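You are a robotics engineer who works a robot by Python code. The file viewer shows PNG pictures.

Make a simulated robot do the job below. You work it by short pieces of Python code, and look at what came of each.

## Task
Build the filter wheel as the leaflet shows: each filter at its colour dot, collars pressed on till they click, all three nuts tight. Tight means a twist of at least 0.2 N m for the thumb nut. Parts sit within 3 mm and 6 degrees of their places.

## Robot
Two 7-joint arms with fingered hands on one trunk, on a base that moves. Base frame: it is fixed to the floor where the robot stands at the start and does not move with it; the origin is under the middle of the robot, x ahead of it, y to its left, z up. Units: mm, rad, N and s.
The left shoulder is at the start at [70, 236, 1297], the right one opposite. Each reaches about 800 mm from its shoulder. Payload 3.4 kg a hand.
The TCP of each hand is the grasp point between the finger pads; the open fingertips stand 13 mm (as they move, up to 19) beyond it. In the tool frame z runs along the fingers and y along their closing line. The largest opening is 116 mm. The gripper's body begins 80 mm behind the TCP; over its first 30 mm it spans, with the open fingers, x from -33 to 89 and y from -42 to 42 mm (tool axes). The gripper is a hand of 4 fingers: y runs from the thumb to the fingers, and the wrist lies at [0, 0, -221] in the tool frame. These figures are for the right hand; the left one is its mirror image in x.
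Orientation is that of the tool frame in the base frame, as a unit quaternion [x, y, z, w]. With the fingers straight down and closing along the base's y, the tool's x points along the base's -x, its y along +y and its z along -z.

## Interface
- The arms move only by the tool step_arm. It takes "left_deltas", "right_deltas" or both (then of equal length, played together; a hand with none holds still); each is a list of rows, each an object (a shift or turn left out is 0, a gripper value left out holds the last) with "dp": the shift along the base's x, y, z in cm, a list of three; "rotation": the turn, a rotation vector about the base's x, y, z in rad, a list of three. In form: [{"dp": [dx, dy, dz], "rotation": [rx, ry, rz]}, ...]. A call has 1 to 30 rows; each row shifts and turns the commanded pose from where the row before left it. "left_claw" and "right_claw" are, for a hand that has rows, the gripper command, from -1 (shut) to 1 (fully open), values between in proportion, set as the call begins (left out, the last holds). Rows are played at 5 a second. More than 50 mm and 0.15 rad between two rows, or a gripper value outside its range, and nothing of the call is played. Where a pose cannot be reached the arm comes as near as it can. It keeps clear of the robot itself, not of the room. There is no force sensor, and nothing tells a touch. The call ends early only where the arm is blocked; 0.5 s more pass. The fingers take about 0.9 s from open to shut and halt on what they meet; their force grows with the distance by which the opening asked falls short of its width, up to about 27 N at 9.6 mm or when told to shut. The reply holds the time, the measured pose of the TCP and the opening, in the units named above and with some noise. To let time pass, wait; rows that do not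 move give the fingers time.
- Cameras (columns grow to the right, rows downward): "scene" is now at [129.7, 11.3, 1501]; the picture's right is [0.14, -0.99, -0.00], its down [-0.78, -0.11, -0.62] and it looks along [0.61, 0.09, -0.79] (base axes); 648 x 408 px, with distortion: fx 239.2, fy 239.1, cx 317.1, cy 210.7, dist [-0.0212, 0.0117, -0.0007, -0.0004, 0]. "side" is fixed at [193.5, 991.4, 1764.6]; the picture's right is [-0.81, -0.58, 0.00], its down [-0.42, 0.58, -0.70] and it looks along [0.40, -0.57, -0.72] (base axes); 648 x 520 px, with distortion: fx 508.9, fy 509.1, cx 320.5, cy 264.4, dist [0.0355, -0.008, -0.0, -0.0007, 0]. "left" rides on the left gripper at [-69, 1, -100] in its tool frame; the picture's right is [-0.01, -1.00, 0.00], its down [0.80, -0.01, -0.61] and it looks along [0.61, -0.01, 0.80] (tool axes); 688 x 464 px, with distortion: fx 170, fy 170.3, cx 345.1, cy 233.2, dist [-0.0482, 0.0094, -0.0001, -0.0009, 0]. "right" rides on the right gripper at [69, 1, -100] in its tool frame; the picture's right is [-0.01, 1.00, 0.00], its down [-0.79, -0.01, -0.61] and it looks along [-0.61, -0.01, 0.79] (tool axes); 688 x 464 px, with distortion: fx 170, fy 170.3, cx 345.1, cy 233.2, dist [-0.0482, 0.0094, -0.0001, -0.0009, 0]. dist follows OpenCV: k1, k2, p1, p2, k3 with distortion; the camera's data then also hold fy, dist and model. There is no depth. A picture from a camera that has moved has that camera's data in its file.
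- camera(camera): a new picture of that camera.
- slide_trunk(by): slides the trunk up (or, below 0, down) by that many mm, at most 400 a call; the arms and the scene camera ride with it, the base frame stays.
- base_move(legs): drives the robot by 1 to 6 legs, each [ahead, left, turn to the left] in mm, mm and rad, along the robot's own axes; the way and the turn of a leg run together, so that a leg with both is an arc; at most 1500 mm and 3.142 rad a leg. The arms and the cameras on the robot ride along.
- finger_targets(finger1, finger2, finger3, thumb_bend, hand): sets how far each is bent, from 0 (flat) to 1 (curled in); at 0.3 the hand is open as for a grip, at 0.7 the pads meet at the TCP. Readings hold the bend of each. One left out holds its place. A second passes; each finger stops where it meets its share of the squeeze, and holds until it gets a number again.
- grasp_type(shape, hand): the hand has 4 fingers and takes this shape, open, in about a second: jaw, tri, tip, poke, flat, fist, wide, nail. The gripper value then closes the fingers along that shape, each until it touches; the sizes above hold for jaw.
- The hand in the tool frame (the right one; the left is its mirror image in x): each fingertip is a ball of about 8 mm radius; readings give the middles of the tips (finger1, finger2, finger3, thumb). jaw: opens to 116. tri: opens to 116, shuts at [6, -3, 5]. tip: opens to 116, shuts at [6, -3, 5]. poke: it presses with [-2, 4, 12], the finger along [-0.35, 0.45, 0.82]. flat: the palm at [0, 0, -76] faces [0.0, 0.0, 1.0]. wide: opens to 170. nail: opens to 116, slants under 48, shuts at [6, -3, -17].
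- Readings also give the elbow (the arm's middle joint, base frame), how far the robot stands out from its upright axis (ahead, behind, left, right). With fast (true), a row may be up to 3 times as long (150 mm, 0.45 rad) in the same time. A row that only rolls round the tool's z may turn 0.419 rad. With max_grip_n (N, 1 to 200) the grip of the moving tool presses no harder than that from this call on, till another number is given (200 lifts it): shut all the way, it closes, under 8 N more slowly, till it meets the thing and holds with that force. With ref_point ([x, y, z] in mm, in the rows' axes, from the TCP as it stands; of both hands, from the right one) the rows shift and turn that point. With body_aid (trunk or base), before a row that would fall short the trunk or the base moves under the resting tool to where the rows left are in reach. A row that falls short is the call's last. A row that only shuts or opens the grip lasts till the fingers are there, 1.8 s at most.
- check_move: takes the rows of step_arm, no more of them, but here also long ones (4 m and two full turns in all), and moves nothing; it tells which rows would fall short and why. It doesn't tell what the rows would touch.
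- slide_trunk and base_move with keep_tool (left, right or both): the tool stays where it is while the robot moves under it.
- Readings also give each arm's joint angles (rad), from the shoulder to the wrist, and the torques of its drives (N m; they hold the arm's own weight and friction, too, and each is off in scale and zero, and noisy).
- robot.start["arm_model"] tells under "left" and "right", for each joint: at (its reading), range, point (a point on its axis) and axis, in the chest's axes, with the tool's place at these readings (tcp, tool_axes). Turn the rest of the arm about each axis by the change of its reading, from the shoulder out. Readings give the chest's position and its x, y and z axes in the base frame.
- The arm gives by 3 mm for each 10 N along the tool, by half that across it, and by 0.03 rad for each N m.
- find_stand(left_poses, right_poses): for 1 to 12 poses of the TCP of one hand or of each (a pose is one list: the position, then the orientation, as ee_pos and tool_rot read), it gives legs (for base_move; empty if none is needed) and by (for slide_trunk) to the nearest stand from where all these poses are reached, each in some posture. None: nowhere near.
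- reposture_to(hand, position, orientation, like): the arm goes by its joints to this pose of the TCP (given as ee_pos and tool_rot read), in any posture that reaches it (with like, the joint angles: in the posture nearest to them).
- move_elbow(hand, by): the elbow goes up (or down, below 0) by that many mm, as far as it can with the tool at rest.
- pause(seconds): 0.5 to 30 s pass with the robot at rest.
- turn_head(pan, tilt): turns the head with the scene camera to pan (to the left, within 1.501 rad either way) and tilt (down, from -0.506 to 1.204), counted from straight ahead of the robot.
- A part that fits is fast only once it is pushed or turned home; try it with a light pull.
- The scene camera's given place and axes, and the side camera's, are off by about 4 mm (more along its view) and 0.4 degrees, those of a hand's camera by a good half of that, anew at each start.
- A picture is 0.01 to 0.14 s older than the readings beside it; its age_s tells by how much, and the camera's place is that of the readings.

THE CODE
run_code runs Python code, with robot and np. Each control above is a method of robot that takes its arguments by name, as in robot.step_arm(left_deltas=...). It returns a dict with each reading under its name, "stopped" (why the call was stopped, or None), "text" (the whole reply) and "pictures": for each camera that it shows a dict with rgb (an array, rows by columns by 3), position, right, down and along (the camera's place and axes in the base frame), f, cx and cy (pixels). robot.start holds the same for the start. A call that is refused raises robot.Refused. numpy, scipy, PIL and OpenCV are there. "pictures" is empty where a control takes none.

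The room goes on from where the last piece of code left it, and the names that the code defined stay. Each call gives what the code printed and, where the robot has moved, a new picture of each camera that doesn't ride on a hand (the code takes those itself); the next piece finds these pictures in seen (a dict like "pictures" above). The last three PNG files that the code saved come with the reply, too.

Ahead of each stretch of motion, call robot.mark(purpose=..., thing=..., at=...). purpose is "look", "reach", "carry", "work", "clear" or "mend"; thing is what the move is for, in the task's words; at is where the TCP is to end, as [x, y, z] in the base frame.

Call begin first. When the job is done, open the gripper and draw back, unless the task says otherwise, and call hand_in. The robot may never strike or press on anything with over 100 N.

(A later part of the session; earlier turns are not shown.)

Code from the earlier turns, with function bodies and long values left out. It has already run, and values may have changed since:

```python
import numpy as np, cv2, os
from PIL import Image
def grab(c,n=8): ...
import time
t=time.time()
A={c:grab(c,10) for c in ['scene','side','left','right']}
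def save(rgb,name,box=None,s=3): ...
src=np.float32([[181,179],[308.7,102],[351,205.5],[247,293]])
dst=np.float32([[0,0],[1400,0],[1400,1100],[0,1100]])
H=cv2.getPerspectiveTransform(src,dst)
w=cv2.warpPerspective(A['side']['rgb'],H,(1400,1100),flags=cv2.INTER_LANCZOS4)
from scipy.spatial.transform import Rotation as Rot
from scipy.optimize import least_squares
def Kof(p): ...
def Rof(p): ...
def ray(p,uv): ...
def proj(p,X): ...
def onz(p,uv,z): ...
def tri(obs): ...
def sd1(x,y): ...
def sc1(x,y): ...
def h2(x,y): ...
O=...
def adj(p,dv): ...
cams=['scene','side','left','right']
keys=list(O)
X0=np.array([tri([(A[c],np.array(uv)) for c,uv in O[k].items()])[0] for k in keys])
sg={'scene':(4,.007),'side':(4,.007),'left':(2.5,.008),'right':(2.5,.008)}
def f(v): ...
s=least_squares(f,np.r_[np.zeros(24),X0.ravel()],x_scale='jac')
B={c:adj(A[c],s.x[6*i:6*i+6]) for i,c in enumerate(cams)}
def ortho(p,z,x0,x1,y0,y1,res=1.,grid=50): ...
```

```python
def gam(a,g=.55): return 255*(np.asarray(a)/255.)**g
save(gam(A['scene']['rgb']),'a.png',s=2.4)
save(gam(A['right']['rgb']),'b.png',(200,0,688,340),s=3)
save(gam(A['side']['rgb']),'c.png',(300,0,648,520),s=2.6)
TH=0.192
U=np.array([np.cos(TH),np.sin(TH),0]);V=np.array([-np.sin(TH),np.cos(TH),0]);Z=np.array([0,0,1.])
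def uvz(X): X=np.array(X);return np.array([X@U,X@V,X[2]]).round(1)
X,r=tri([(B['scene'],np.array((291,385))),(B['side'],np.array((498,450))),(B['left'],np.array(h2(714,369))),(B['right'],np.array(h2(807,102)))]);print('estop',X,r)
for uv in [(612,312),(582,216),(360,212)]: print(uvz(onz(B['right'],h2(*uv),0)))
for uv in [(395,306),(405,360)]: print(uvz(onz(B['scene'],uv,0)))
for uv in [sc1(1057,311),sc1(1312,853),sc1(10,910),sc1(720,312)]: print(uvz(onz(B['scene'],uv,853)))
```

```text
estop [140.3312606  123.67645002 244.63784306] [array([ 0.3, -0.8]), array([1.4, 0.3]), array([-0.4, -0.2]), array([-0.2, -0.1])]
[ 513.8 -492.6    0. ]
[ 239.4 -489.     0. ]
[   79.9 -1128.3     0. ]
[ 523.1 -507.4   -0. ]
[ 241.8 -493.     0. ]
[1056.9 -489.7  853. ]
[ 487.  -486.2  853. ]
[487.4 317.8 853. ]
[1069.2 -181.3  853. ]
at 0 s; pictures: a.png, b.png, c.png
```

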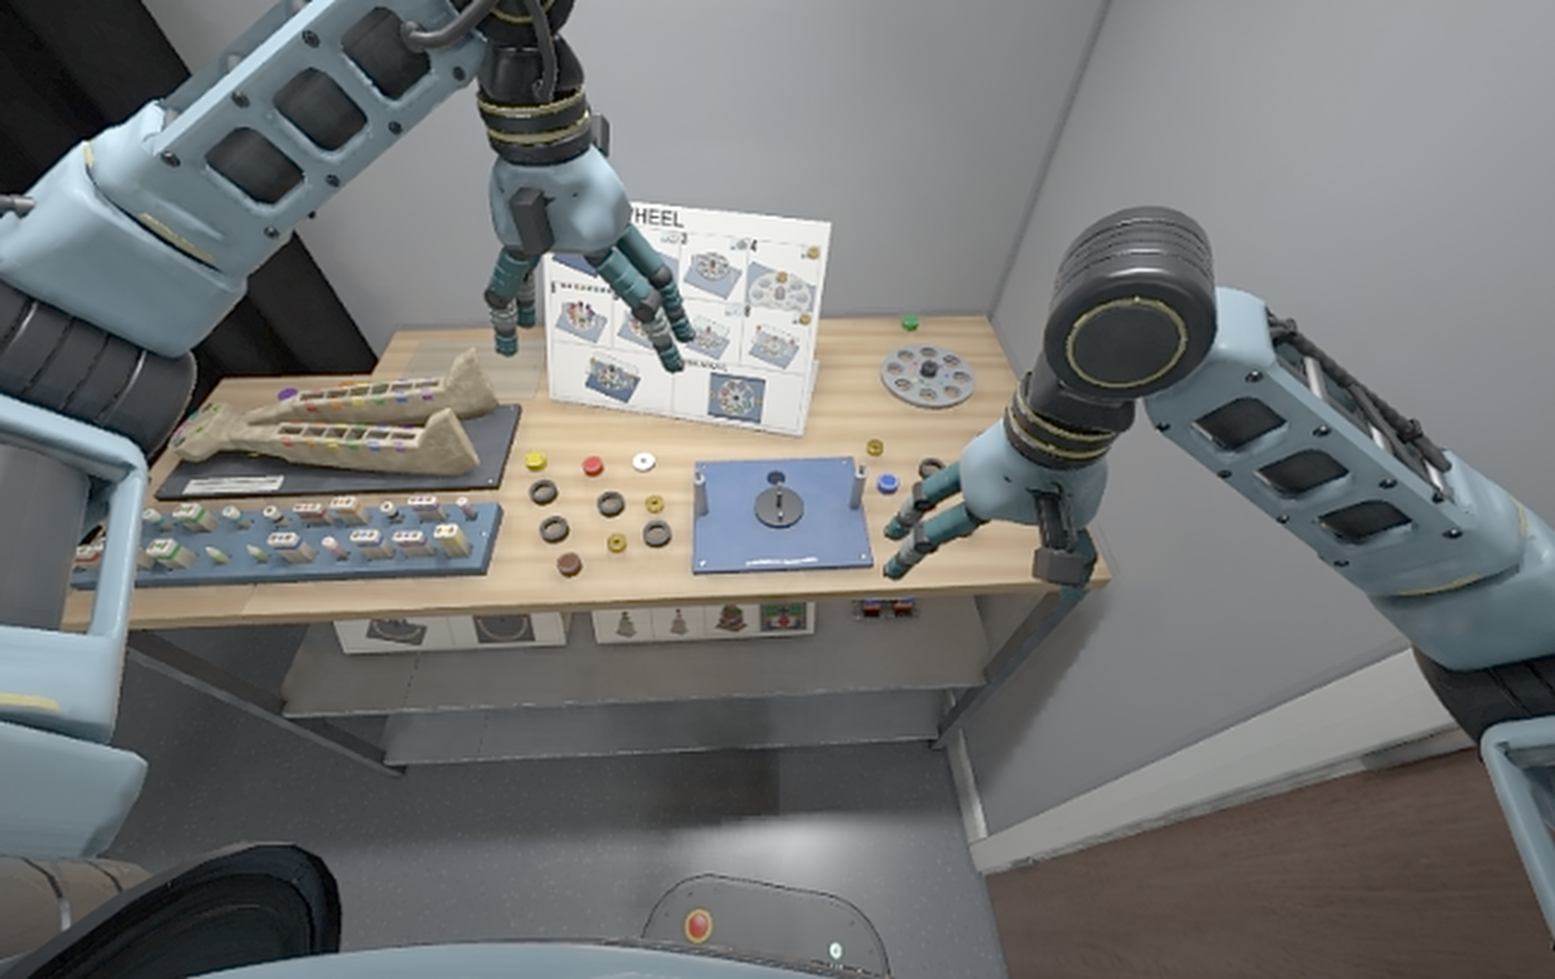

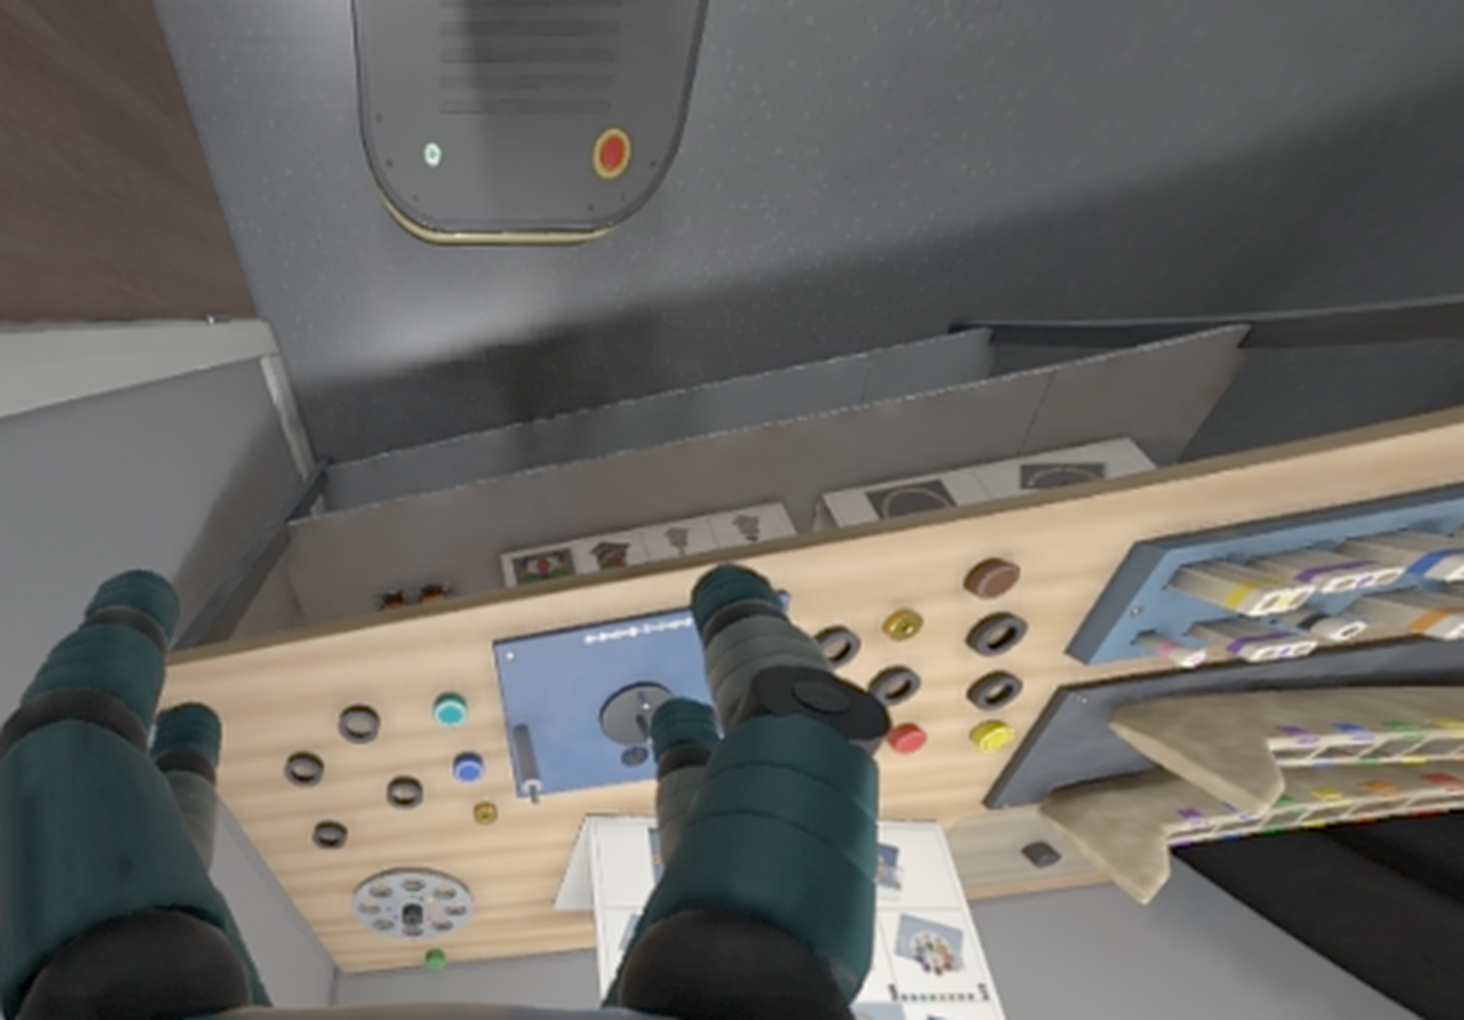

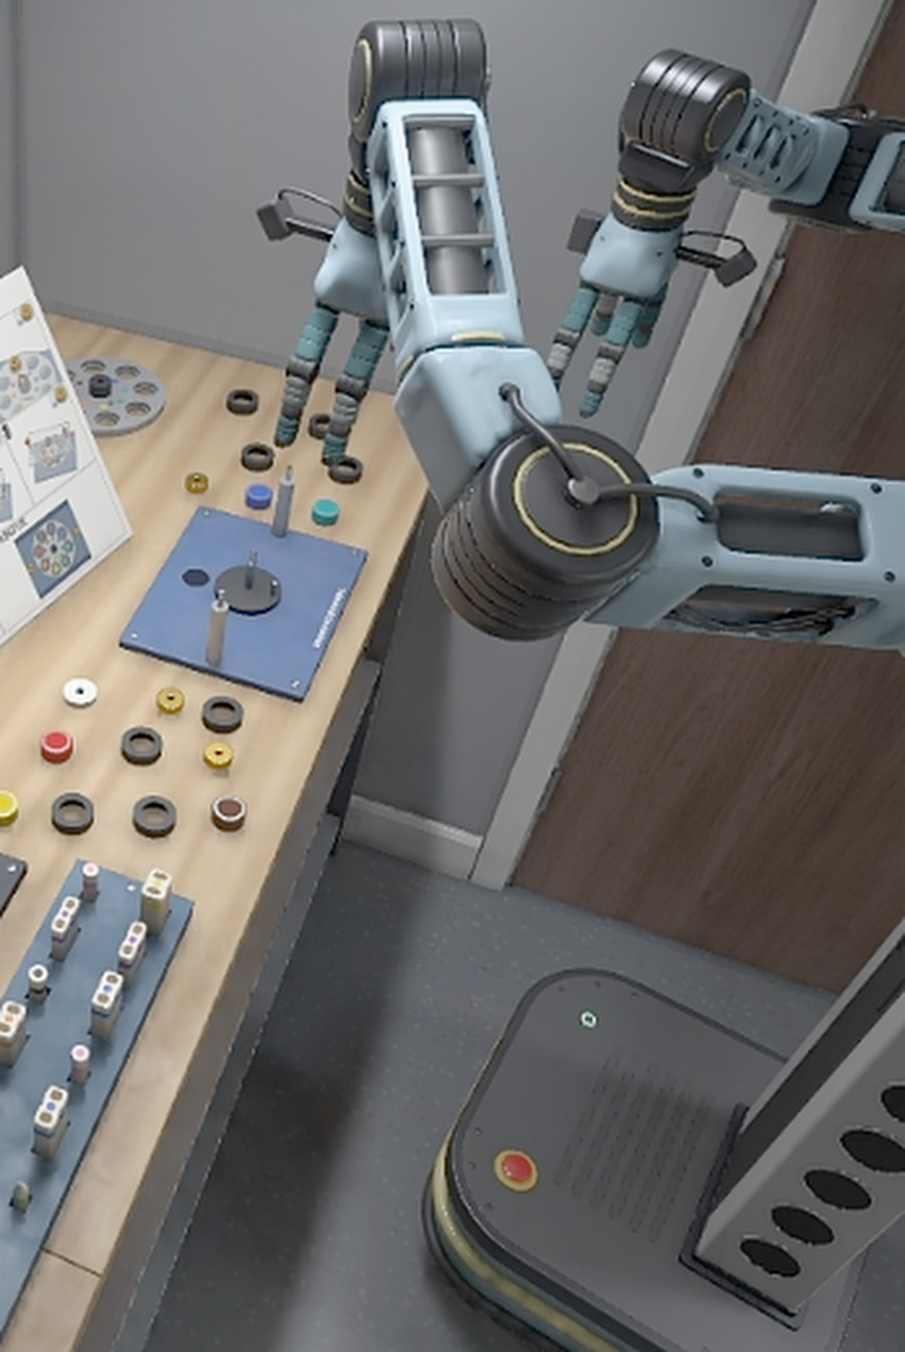

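```python
for i in range(4):
    r=robot.camera(camera='left');p=r['pictures']['left'];print(p['position'],p['along'],p['right'],p['age_s'])
print(r.keys());print(r['text'])
print(robot.start['pictures']['left']['position'],robot.start['pictures']['right']['position'])
def sd2(x,y): return (70+(x+.5)/4-.5,250+(y+.5)/4-.5)
def a24(x,y): return ((x+.5)/2.4-.5,(y+.5)/2.4-.5)
def b3(x,y): return (200+(x+.5)/3-.5,(y+.5)/3-.5)
def c26(x,y): return (300+(x+.5)/2.6-.5,(y+.5)/2.6-.5)
def T(name,**o):
    X,r=tri([(B[c],np.array(uv)) for c,uv in o.items()]);print(name,X.round(1),uvz(X),r);return X
T('leaf TR',side=(308.7,102),scene=sc1(732,115))
T('leaf BR',side=(351,205.5),scene=sc1(672,556))
T('leaf BL',side=(247,293),scene=sc1(146,480))
T('leaf TL',side=(181,179),right=h2(1098,762))
T('jaw tip far',side=sd2(683,120),scene=a24(472,350),right=b3(1150,900))
T('jaw tip near',side=sd2(900,195),scene=a24(449,409),right=b3(1262,808))
T('knob',side=sd2(433,288),right=b3(1042,855))
T('purple',side=sd2(183,802),scene=a24(288,394))
T('green',scene=sc1(896,318),right=b3(435,960))
T('shelf1 L',scene=a24(385,765),right=b3(990,328))
T('shelf2 L',scene=a24(283,717),right=b3(1250,325))
T('shelf1 R',scene=a24(938,741),right=b3(327,463))
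T('shelf2 R',scene=a24(985,686),right=b3(290,523))
print(uvz(onz(B['side'],sd2(287,627),865)),uvz(onz(B['side'],sd2(183,802),865)),uvz(onz(B['side'],sd2(433,288),878)))
for uv in [(510,243)]: print(onz(B['right'],b3(*uv),150),onz(B['right'],b3(510,228),240))
print(onz(B['right'],b3(355,40),240),onz(B['right'],b3(700,40),240))
```

```text
[ 557.8  199.3 1320.1] [-0.6084 -0.0044 -0.7935] [ 6.2e-03 -1.0e+00  8.0e-04] 0.043
[ 557.8  199.3 1320.1] [-0.6084 -0.0044 -0.7935] [ 6.2e-03 -1.0e+00  8.0e-04] 0.043
[ 557.8  199.3 1320.1] [-0.6084 -0.0044 -0.7935] [ 6.2e-03 -1.0e+00  8.0e-04] 0.043
[ 557.8  199.3 1320.1] [-0.6084 -0.0044 -0.7935] [ 6.2e-03 -1.0e+00  8.0e-04] 0.043
dict_keys(['stopped', 'text', 'taken', 'pictures'])
taken
[ 557.8  199.3 1320.1] [ 323.  -122.  1220.2]
leaf TR [ 911.5   28.6 1116.7] [ 900.3 -145.8 1116.7] [array([-0.1, -0.5]), array([-0.1,  0.4])]
leaf BR [764.4  38.9 855.9] [ 757.8 -107.6  855.9] [array([-0.4, -0.8]), array([-0.2,  0.6])]
leaf BL [784.2 455.6 861.6] [856.8 297.6 861.6] [array([-0.3, -0.5]), array([-0.1,  0.3])]
leaf TL [ 937.1  447.8 1119.1] [1005.3  260.8 1119.1] [array([-0.2, -1. ]), array([-0.1, -0.8])]
jaw tip far [734.1 512.7 991.9] [818.5 363.2 991.9] [array([-0.3, -0.9]), array([-0.3, -0.1]), array([-0.5, -0.9])]
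jaw tip near [613.3 488.1 990.8] [695.2 362.1 990.8] [array([-0.4, -0.9]), array([-0.5,  0.7]), array([-0.7,  0.2])]
knob [843.3 613.2 873.5] [944.8 441.1 873.5] [array([0.1, 0.2]), array([-0. ,  0.1])]
purple [724.4 878.2 871.3] [878.7 723.8 871.3] [array([-0.3, -0.5]), array([-0.1,  0.2])]
green [1093.4 -132.9  857.1] [1048.  -339.1  857.1] [array([ 0.2, -0.1]), array([ 0.2, -0.2])]
shelf1 L [332.1 931.1  76.8] [503.7 850.6  76.8] [array([-0.1, -0.8]), array([-0.1, -0.8])]
shelf2 L [331.4 922.  445. ] [501.3 841.8 445. ] [array([ 0. , -1.1]), array([ 0.1, -1.3])]
shelf1 R [ 572.4 -352.4   66.7] [ 494.6 -455.1   66.7] [array([-0.3, -0.2]), array([-0.2, -0.1])]
shelf2 R [ 584.4 -356.9  412.3] [ 505.5 -461.8  412.3] [array([-0.7, -0.5]), array([-0.7, -0.4])]
[893.5 634.3 865. ] [881.1 722.8 865. ] [942.3 443.3 878. ]
[226.57221489   3.90835448 150.        ] [217.78240229  -7.72405767 240.        ]
[  35.64587865 -212.91279074  240.        ] [ 39.47778172 220.17967971 240.        ]
at 0 s; pictures: none, as the robot has not moved
```

```python
S={'last':robot.start}
def upd(r):
    S['last']=r
    if r.get('stopped'): print('STOPPED:',r['stopped'])
    return r
def leg_to(u,v,hd):
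    x,y,h=S['last']['robot x, y, heading']
    tgt=u*U+v*V; d=np.array([tgt[0]-x,tgt[1]-y]); c,s=np.cos(h),np.sin(h)
    d=np.array([c*d[0]+s*d[1],-s*d[0]+c*d[1]]); th=TH+hd-h
    if abs(th)<1e-4: return [float(d[0]),float(d[1]),0.]
    M=np.array([[np.sin(th),-(1-np.cos(th))],[1-np.cos(th),np.sin(th)]])/th
    a=np.linalg.solve(M,d); return [float(a[0]),float(a[1]),float(th)]
leg=leg_to(210,-10,0.35);print(leg)
robot.mark(purpose='reach',thing='washer',at=[675,268,860])
r=upd(robot.base_move(legs=[leg]))
print(r['text'])
r=upd(robot.slide_trunk(by=-100))
print(r['text'])
```

```text
[212.30235983743697, -28.363363339281836, 0.54]
clock: 2.7
left_ee_pos: [529.6, 448.3, 1220.7]
left_tool_rot: [-0.265, 0.964, 0.0, -0.001]
left_opening: 115.7
left_shape: jaw
left_bend: [0.3, 0.3, 0.3, 0.3]
left_fingertips: [[-19.0, 65.6, 4.6], [19.7, 66.4, 5.5], [18.7, -67.1, 4.2], [-18.5, -66.1, 4.9]]
left_joint angles: [1.6, 0.717, -1.157, 1.609, -1.529, 2.0, -0.665]
left_joint torques: [13.18, -0.7, 4.83, -0.24, -0.1, -0.11, -0.02]
left_elbow: [259.8, 516.3, 1314.4]
right_ee_pos: [609.6, 124.7, 1120.7]
right_tool_rot: [-0.265, 0.964, 0.0, -0.001]
right_opening: 115.8
right_shape: jaw
right_bend: [0.3, 0.3, 0.3, 0.3]
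right_fingertips: [[18.6, 66.6, 5.0], [-18.4, 65.7, 5.7], [-18.4, -66.2, 5.3], [18.7, -65.9, 5.0]]
right_joint angles: [1.152, 0.644, -0.977, 2.082, 1.421, -2.012, -0.267]
right_joint torques: [9.07, 0.25, 5.4, 0.26, -0.06, 0.1, -0.16]
right_elbow: [655.2, -151.8, 1217.3]
trunk travel left (down, up): [-804.0, 136.0]
robot x, y, heading: [208.1, 29.6, 0.54]
stands out: [584.0, 263.0, 471.0, 453.0]
chest position: [212.0, 30.7, 1297.8]
chest axes: [[0.8597, 0.5107, -0.0023], [-0.5107, 0.8597, -0.0001], [0.0019, 0.0013, 1.0]]
head pan, tilt: [0.145, 0.906]
clock: 4.7
left_ee_pos: [529.2, 447.4, 1122.8]
left_tool_rot: [-0.265, 0.964, 0.0, -0.001]
left_opening: 115.7
left_shape: jaw
left_bend: [0.3, 0.3, 0.3, 0.3]
left_fingertips: [[-19.0, 65.6, 4.6], [19.7, 66.4, 5.5], [18.7, -67.1, 4.2], [-18.5, -66.1, 4.9]]
left_joint angles: [1.609, 0.717, -1.166, 1.606, -1.522, 2.0, -0.667]
left_joint torques: [12.83, 0.08, 4.85, 0.07, -0.09, -0.15, -0.01]
left_elbow: [255.4, 518.4, 1217.2]
right_ee_pos: [609.4, 124.4, 1020.8]
right_tool_rot: [-0.265, 0.964, 0.0, -0.001]
right_opening: 115.8
right_shape: jaw
right_bend: [0.3, 0.3, 0.3, 0.3]
right_fingertips: [[18.6, 66.6, 5.0], [-18.4, 65.7, 5.7], [-18.4, -66.2, 5.3], [18.7, -65.9, 5.0]]
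right_joint angles: [1.159, 0.642, -0.979, 2.079, 1.426, -2.012, -0.265]
right_joint torques: [9.0, 0.53, 5.1, 0.45, -0.02, 0.14, -0.18]
right_elbow: [655.7, -149.5, 1116.3]
trunk travel left (down, up): [-704.0, 236.0]
robot x, y, heading: [208.1, 29.6, 0.54]
stands out: [584.0, 263.0, 471.0, 453.0]
chest position: [212.4, 31.1, 1196.4]
chest axes: [[0.8597, 0.5107, -0.0028], [-0.5107, 0.8597, -0.0002], [0.0023, 0.0016, 1.0]]
head pan, tilt: [0.145, 0.906]
at 5 s; pictures: scene, side
```

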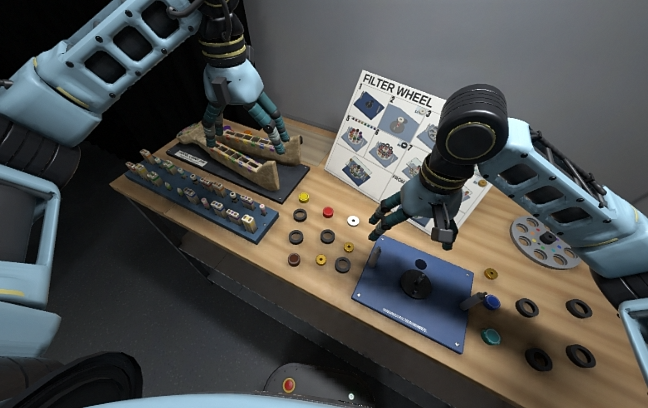

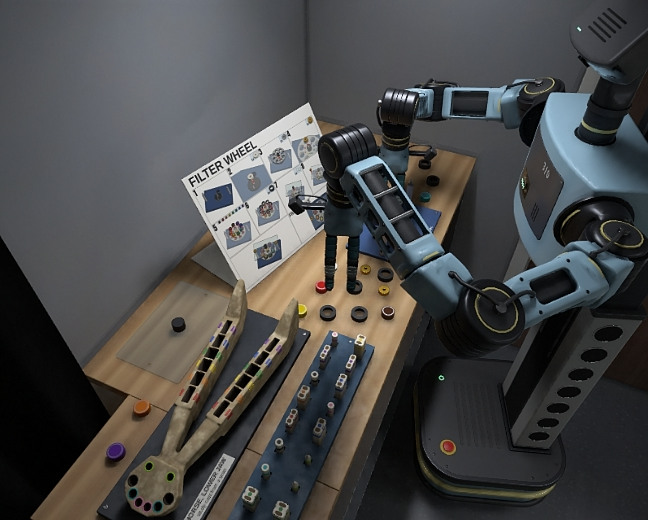

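```python
A2={c:grab(c,5) for c in ['scene','left','right']}
save(np.rot90(gam(A2['right']['rgb'],.8),2),'a.png',s=2.4)
save(gam(A2['left']['rgb'],.8),'b.png',s=2.4)
save(gam(A2['scene']['rgb'],.8),'c.png',(280,60,620,390),s=4)
```

```text
at 5 s; pictures: a.png, b.png, c.png
```

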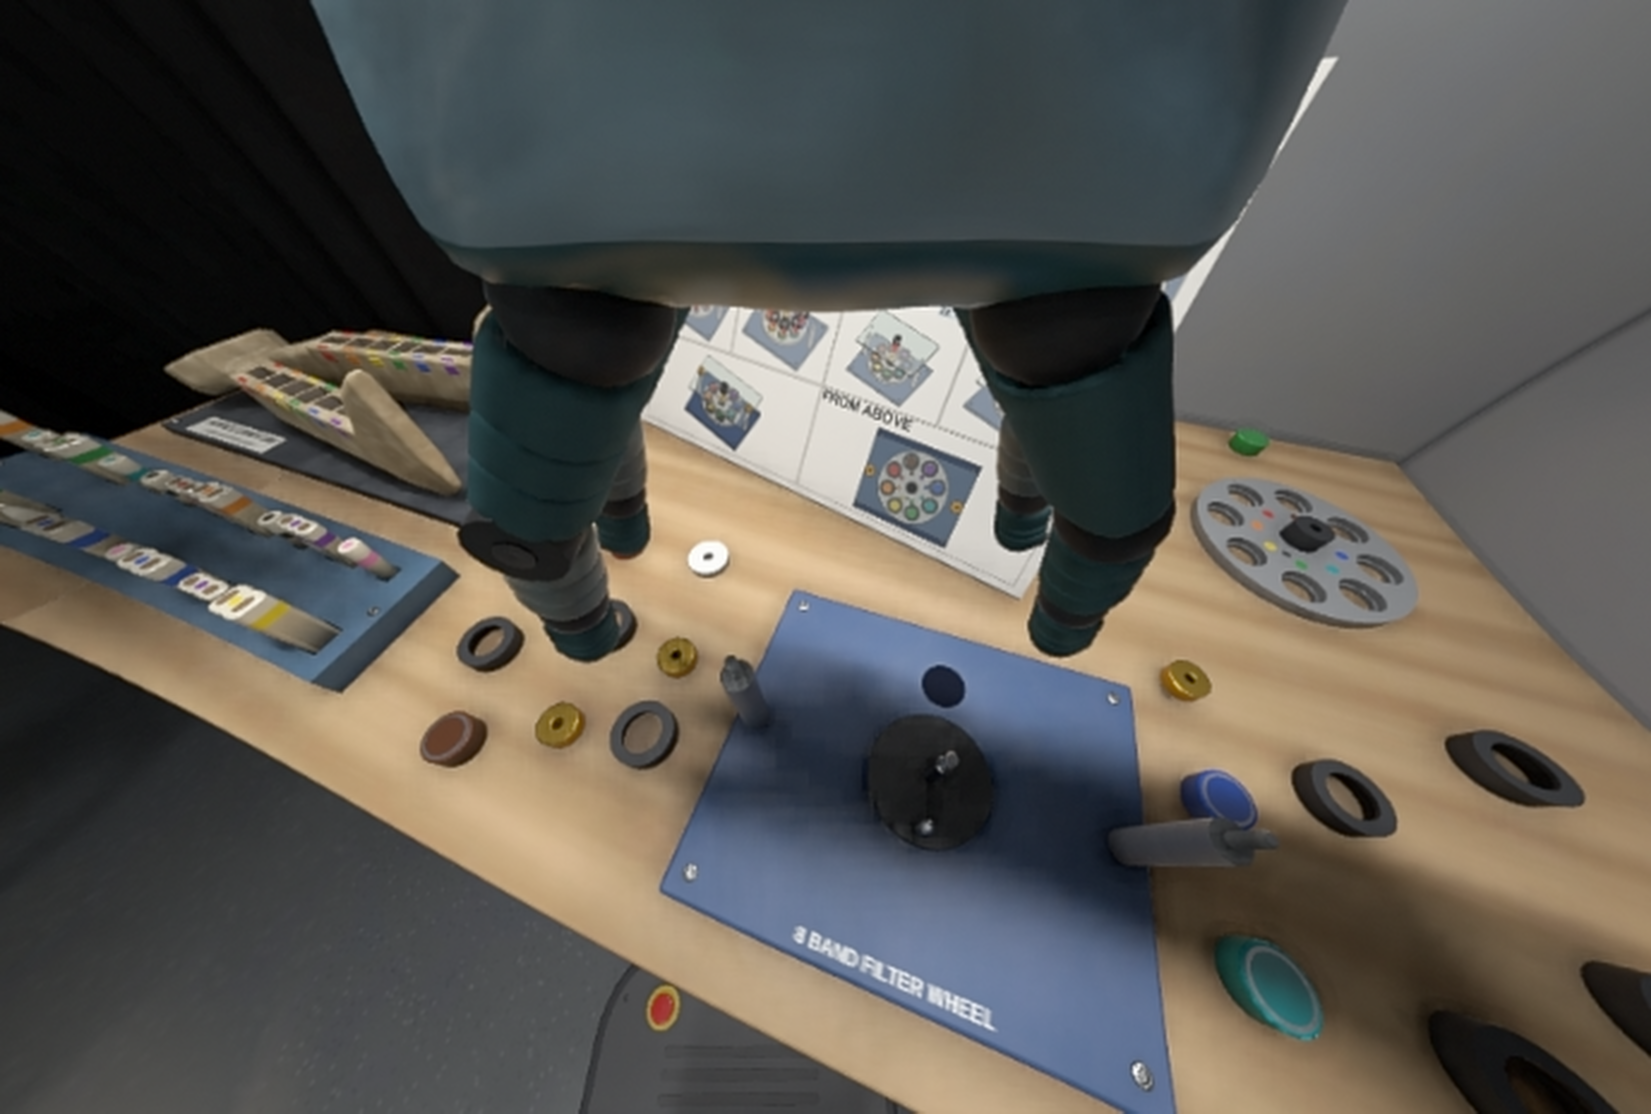

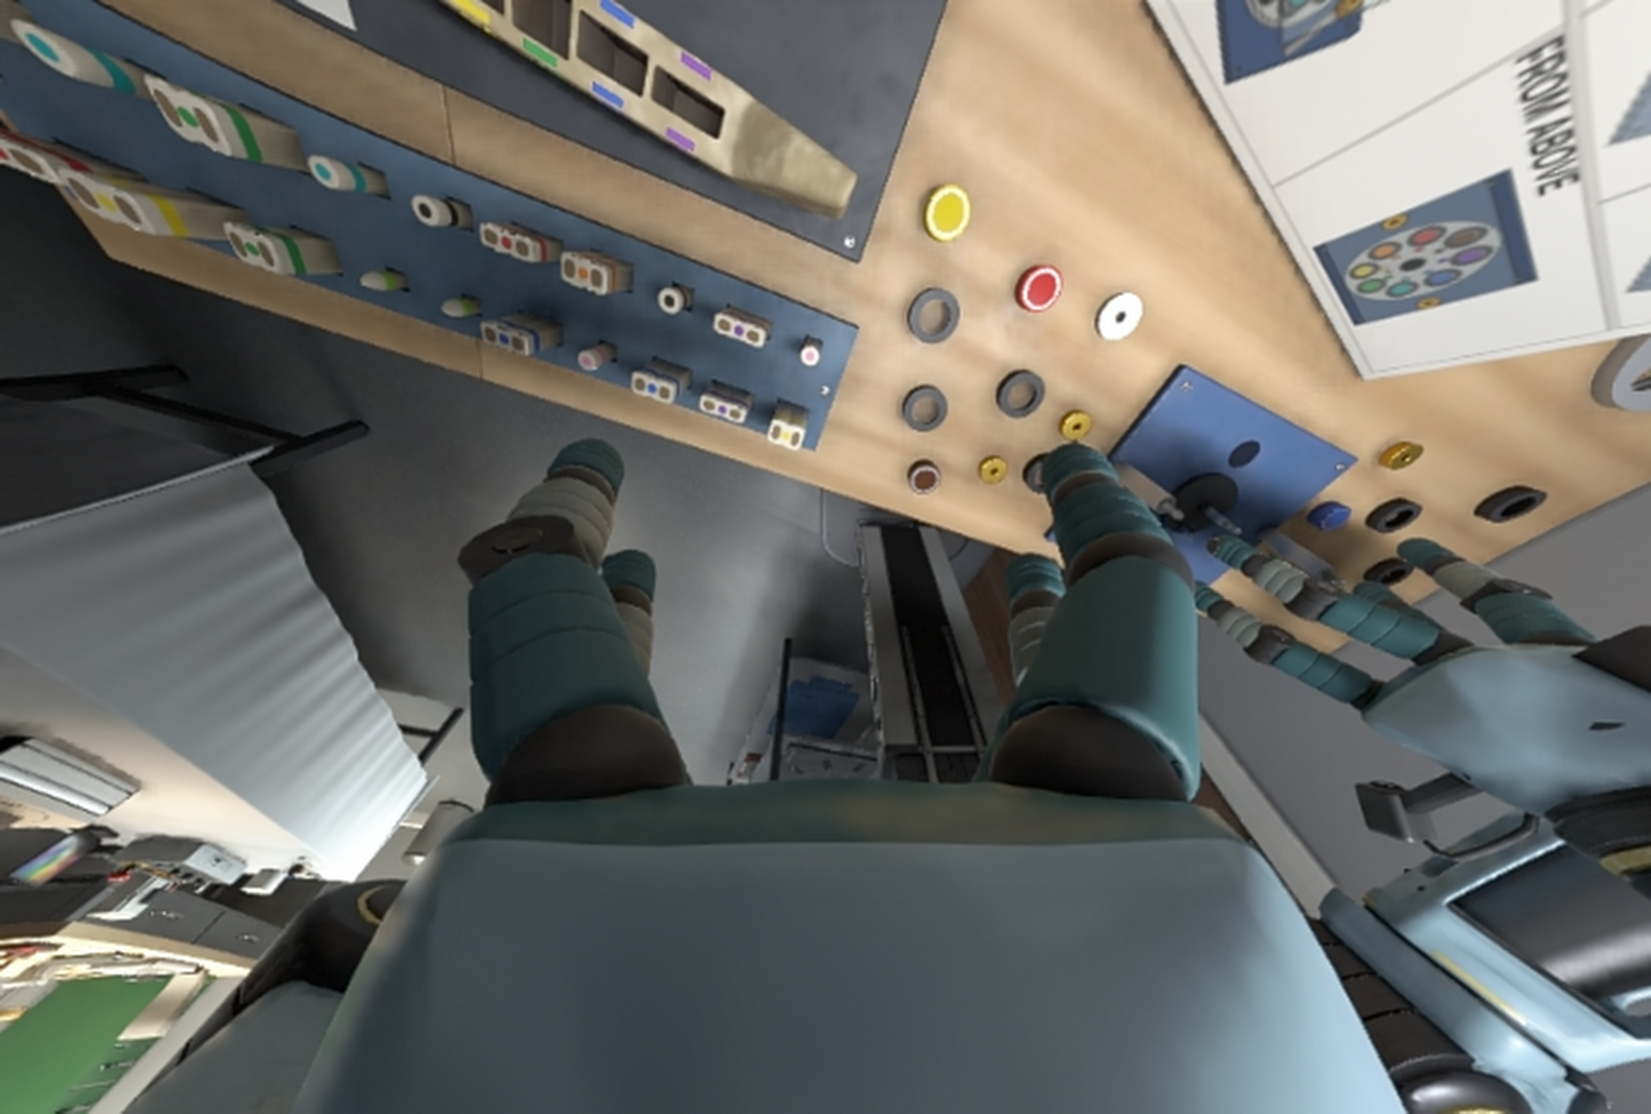

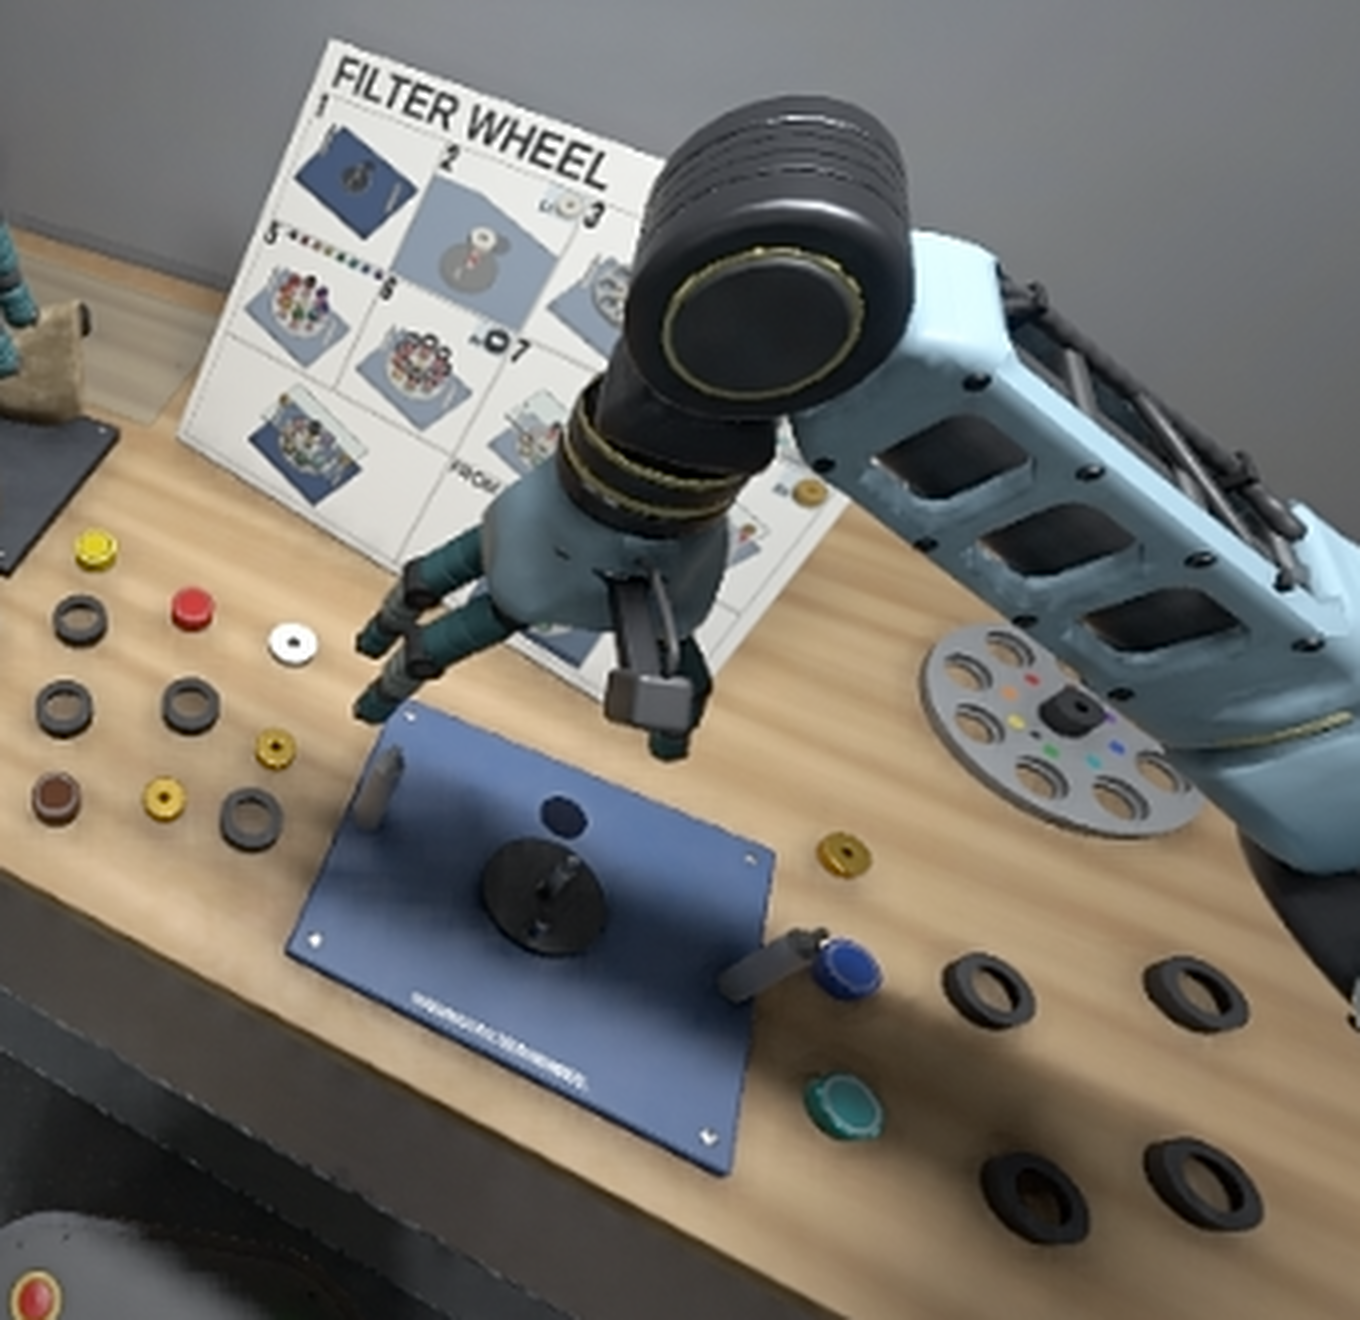

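```python
from scipy.ndimage import map_coordinates, gaussian_filter1d
from scipy.sparse import lil_matrix
def adjc(p,dv):
    # offset in the camera's own axes
    q=dict(p);R0=Rof(p);R=R0@Rot.from_rotvec(dv[3:]).as_matrix()
    q['position']=np.array(p['position'])+R0@dv[:3];q['right'],q['down'],q['along']=R[:,0],R[:,1],R[:,2];return q
def circ(c,r,a,R=None):
    P=np.c_[r*np.cos(a),r*np.sin(a),np.zeros(len(a))]
    if R is not None: P=P@R.T
    return P+np.array(c)
def findedge(img,uv,n,k,pol=None):
    ts=np.arange(-k-1.5,k+1.51,.25);tg=np.c_[-n[:,1],n[:,0]]
    prof=0
    for o in(-.7,0,.7):
        q=uv[:,None,:]+ts[None,:,None]*n[:,None,:]+o*tg[:,None,:]
        q=q.astype(np.float32)
        prof=prof+cv2.remap(img,q[...,0],q[...,1],cv2.INTER_CUBIC,borderMode=cv2.BORDER_REPLICATE)/3
    g=gaussian_filter1d(prof,1.6,axis=1,order=1)*4
    m=np.linalg.norm(g,axis=2)
    if pol is not None: m=np.maximum(g@np.array(pol,float)/np.linalg.norm(pol),0)
    loc=np.zeros_like(m,bool);loc[:,1:-1]=(m[:,1:-1]>=m[:,:-2])&(m[:,1:-1]>m[:,2:])
    w=m*np.exp(-.5*(ts/(k*.9))**2)*loc*(np.abs(ts)<=k)
    i=np.clip(w.argmax(1),1,len(ts)-2);j=np.arange(len(uv))
    a,b,c=m[j,i-1],m[j,i],m[j,i+1]
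    t=ts[i]+.25*np.clip(.5*(a-c)/np.minimum(a-2*b+c,-1e-9),-1,1)
    st=np.where(w.max(1)>0,b,0)
    ins=prof[j,np.clip(i-6,0,len(ts)-1)];out=prof[j,np.clip(i+6,0,len(ts)-1)]
    return uv+t[:,None]*n,st,ins,out
def sil_angles(p,c,r,N=36):
    d=p['position'][:2]-np.array(c[:2]);D=np.linalg.norm(d);a0=np.arctan2(d[1],d[0])
    a=np.linspace(-np.pi,np.pi,N,endpoint=False)
    lim=np.arccos(r/D) if D>r else -1
    near=np.abs(a)<lim
    return a+a0,near
def normals(p,fn,a):
    uv=proj(p,fn(a));t=proj(p,fn(a+.01))-uv;t/=np.linalg.norm(t,axis=1)[:,None]
    n=np.c_[t[:,1],-t[:,0]]
    cen=proj(p,fn(np.array([0,np.pi])).mean(0))
    n*=np.sign(((uv-cen)*n).sum(1))[:,None]
    return uv,n
PICS={'sc1':('scene',A['scene']),'sd1':('side',A['side']),'l1':('left',A['left']),'r1':('right',A['right']),'sc2':('scene',A2['scene']),'l2':('left',A2['left']),'r2':('right',A2['right'])}
def r24(x,y): u,v=a24(x,y);return (687-u,463-v)
def sc2(x,y): return (280+(x+.5)/4-.5,60+(y+.5)/4-.5)
OB={k:{ {'scene':'sc1','side':'sd1','left':'l1','right':'r1'}[c]:uv for c,uv in o.items()} for k,o in O.items()}
for k,uv in dict(washer=(708,557),brown=(451,737),blue=(1222,799),teal=(1280,990),pl_FL=(690,872),pl_BL=(804,606),pl_BR=(1113,698),pl_FR=(1142,1076),spindle=(950,759),pin=(926,826),hub=(1316,526),nutR=(1188,678),nutA=(676,655),nutB=(557,723),postR=(1273,840),postL=(731,662)).items(): OB[k]['r2']=r24(*uv)
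for k,uv in dict(washer=(1121,317),red=(1041,289),brown=(925,479),pl_BL=(1187,386),pl_BR=(1340,467),nutA=(1076,426),nutB=(993,471),nutR=(1405,457)).items(): OB[k]['l2']=a24(*uv)
for k,uv in dict(washer=(293,642),red=(191,605),brown=(54,796),blue=(852,966),teal=(850,1105),pl_FL=(315,940),pl_BL=(410,716),pl_BR=(751,859),pl_FR=(709,1137),spindle=(571,861),pin=(538,928),hub=(1082,709),nutR=(846,853),nutA=(275,746),nutB=(163,797),postR=(823,933),postL=(395,748)).items(): OB[k]['sc2']=sc2(*uv)
pk=list(PICS);keys=list(OB)
def camset(v):
    M={c:v[6*i:6*i+6] for i,c in enumerate(cams)}
    return {k:adjc(PICS[k][1],M[PICS[k][0]]+v[24+6*i:30+6*i]) for i,k in enumerate(pk)}
n0=24+6*len(pk)
def f(v):
    r=[];C=camset(v);X=v[n0:].reshape(-1,3)
    for i,c in enumerate(cams): r+=list(v[6*i:6*i+3]/sg[c][0])+list(v[6*i+3:6*i+6]/(.006 if i<2 else .004))
    for i,k in enumerate(pk): r+=list(v[24+6*i:27+6*i]/1.)+list(v[27+6*i:30+6*i]/.003)
    for k,x in zip(keys,X):
        for c,uv in OB[k].items(): r+=list((proj(C[c],x)-uv)/.4)
    z=[X[keys.index(k)][2] for k in ['pl_FL','pl_BL','pl_BR','pl_FR']]
    r+=list((z-np.mean(z))/.2); r.append((X[keys.index('postL')][2]-X[keys.index('postR')][2])/.5)
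    return np.array(r)
s2=least_squares(f,np.r_[np.zeros(n0),s.x[24:]],x_scale='jac',loss='soft_l1')
np.set_printoptions(suppress=True,linewidth=160)
print(s2.cost);print(s2.x[:n0].reshape(-1,6).round(4))
C=camset(s2.x);XX=dict(zip(keys,s2.x[n0:].reshape(-1,3)))
for k,x in XX.items():print(k,x.round(1),uvz(x),{c:float(np.linalg.norm(proj(C[c],x)-uv).round(1)) for c,uv in OB[k].items()})
Image.fromarray(ortho(C['sc2'],864,450,1100,-400,480,.6)).save('o2.png')
```

```text
36.79897176887308
[[ 0.4102  0.0808  4.1089 -0.0066  0.0003 -0.0014]
 [ 1.3484  2.7075 -3.6733 -0.0012  0.0023  0.0015]
 [ 0.9523  1.9946 -0.1667 -0.0001 -0.0022 -0.001 ]
 [ 0.834   0.0553  0.4598 -0.0068  0.0026  0.0039]
 [-0.0544 -0.1795 -0.037  -0.0021  0.0001  0.0005]
 [ 0.0801  0.1415 -0.1715 -0.0003  0.0005  0.0004]
 [-0.2477  0.1072 -0.1738  0.0004 -0.0002 -0.0017]
 [-0.0044  0.2557 -0.0817 -0.0016  0.0001  0.0011]
 [ 0.0801  0.1848  0.2214  0.0006 -0.0001 -0.0008]
 [ 0.4144  0.1444  0.1462 -0.0005 -0.0009  0.001 ]
 [ 0.1322 -0.2461  0.1556 -0.0006  0.0012  0.0005]]
washer [674.2 268.6 860.6] [713.1 135.  860.6] {'sd1': 0.2, 'sc1': 0.4, 'l1': 0.3, 'r2': 0.2, 'l2': 0.2, 'sc2': 0.2}
red [652.3 338.9 867.4] [705.  208.2 867.4] {'sd1': 0.1, 'sc1': 0.3, 'l1': 0.5, 'l2': 0.3, 'sc2': 0.3}
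brown [484.9 315.  865.5] [536.1 216.7 865.5] {'sd1': 0.3, 'sc1': 0.1, 'l1': 0.6, 'r2': 0.3, 'l2': 0.2, 'sc2': 0.3}
blue [683.6 -92.2 865. ] [ 653.4 -220.9  865. ] {'sd1': 0.0, 'sc1': 0.3, 'l1': 0.2, 'r1': 0.1, 'r2': 1.2, 'sc2': 0.3}
teal [ 609.5 -111.1  865.9] [ 577.1 -225.3  865.9] {'sd1': 0.4, 'l1': 0.3, 'r1': 0.2, 'r2': 0.3, 'sc2': 0.5}
pl_FL [511.3 145.2 864.3] [529.6  44.9 864.3] {'sd1': 0.1, 'sc1': 0.3, 'l1': 0.3, 'r2': 0.3, 'sc2': 0.3}
pl_BL [672.  176.7 864.3] [693.4  45.2 864.3] {'sd1': 0.5, 'sc1': 0.6, 'l1': 0.4, 'r2': 0.3, 'l2': 0.1, 'sc2': 0.3}
pl_BR [712.5 -28.8 864.3] [ 693.9 -164.3  864.3] {'sd1': 0.4, 'sc1': 0.5, 'r2': 0.1, 'l2': 0.2, 'sc2': 0.1}
pl_FR [551.8 -60.6 864.3] [ 530.1 -164.8  864.3] {'sd1': 0.7, 'sc1': 0.2, 'l1': 0.5, 'r1': 0.2, 'r2': 0.1, 'sc2': 0.3}
postL [591.5 160.8 950.3] [611.3  44.9 950.3] {'sd1': 0.1, 'sc1': 1.3, 'l1': 0.2, 'r2': 0.1, 'sc2': 0.2}
postR [632.4 -46.1 950.4] [ 612.  -165.9  950.4] {'sd1': 0.5, 'sc1': 0.7, 'l1': 0.1, 'r1': 0.2, 'r2': 0.6, 'sc2': 0.2}
spindle [611.3  58.4 919. ] [611.2 -59.3 919. ] {'sd1': 0.1, 'sc1': 0.3, 'l1': 0.7, 'r2': 0.3, 'sc2': 0.3}
pin [586.5  52.6 884.1] [585.7 -60.3 884.1] {'sd1': 0.4, 'sc1': 0.6, 'l1': 0.7, 'r2': 0.7, 'sc2': 0.5}
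hub [ 938.  -156.2  879.4] [ 890.9 -332.3  879.4] {'sd1': 0.3, 'sc1': 0.3, 'r1': 0.3, 'r2': 0.3, 'sc2': 0.6}
nutR [750.7 -71.1 865.5] [ 723.3 -213.1  865.5] {'sd1': 0.2, 'sc1': 0.3, 'r1': 0.2, 'r2': 0.1, 'l2': 0.1, 'sc2': 0.1}
nutA [597.1 231.  865.4] [630.2 112.8 865.4] {'sd1': 0.3, 'sc1': 0.0, 'l1': 0.3, 'r2': 0.3, 'l2': 0.3, 'sc2': 0.2}
nutB [525.3 263.9 865.5] [566.  158.8 865.5] {'sd1': 0.1, 'sc1': 0.1, 'l1': 0.3, 'r1': 0.2, 'r2': 0.2, 'l2': 0.2, 'sc2': 0.2}
at 5 s; pictures: o2.png
```

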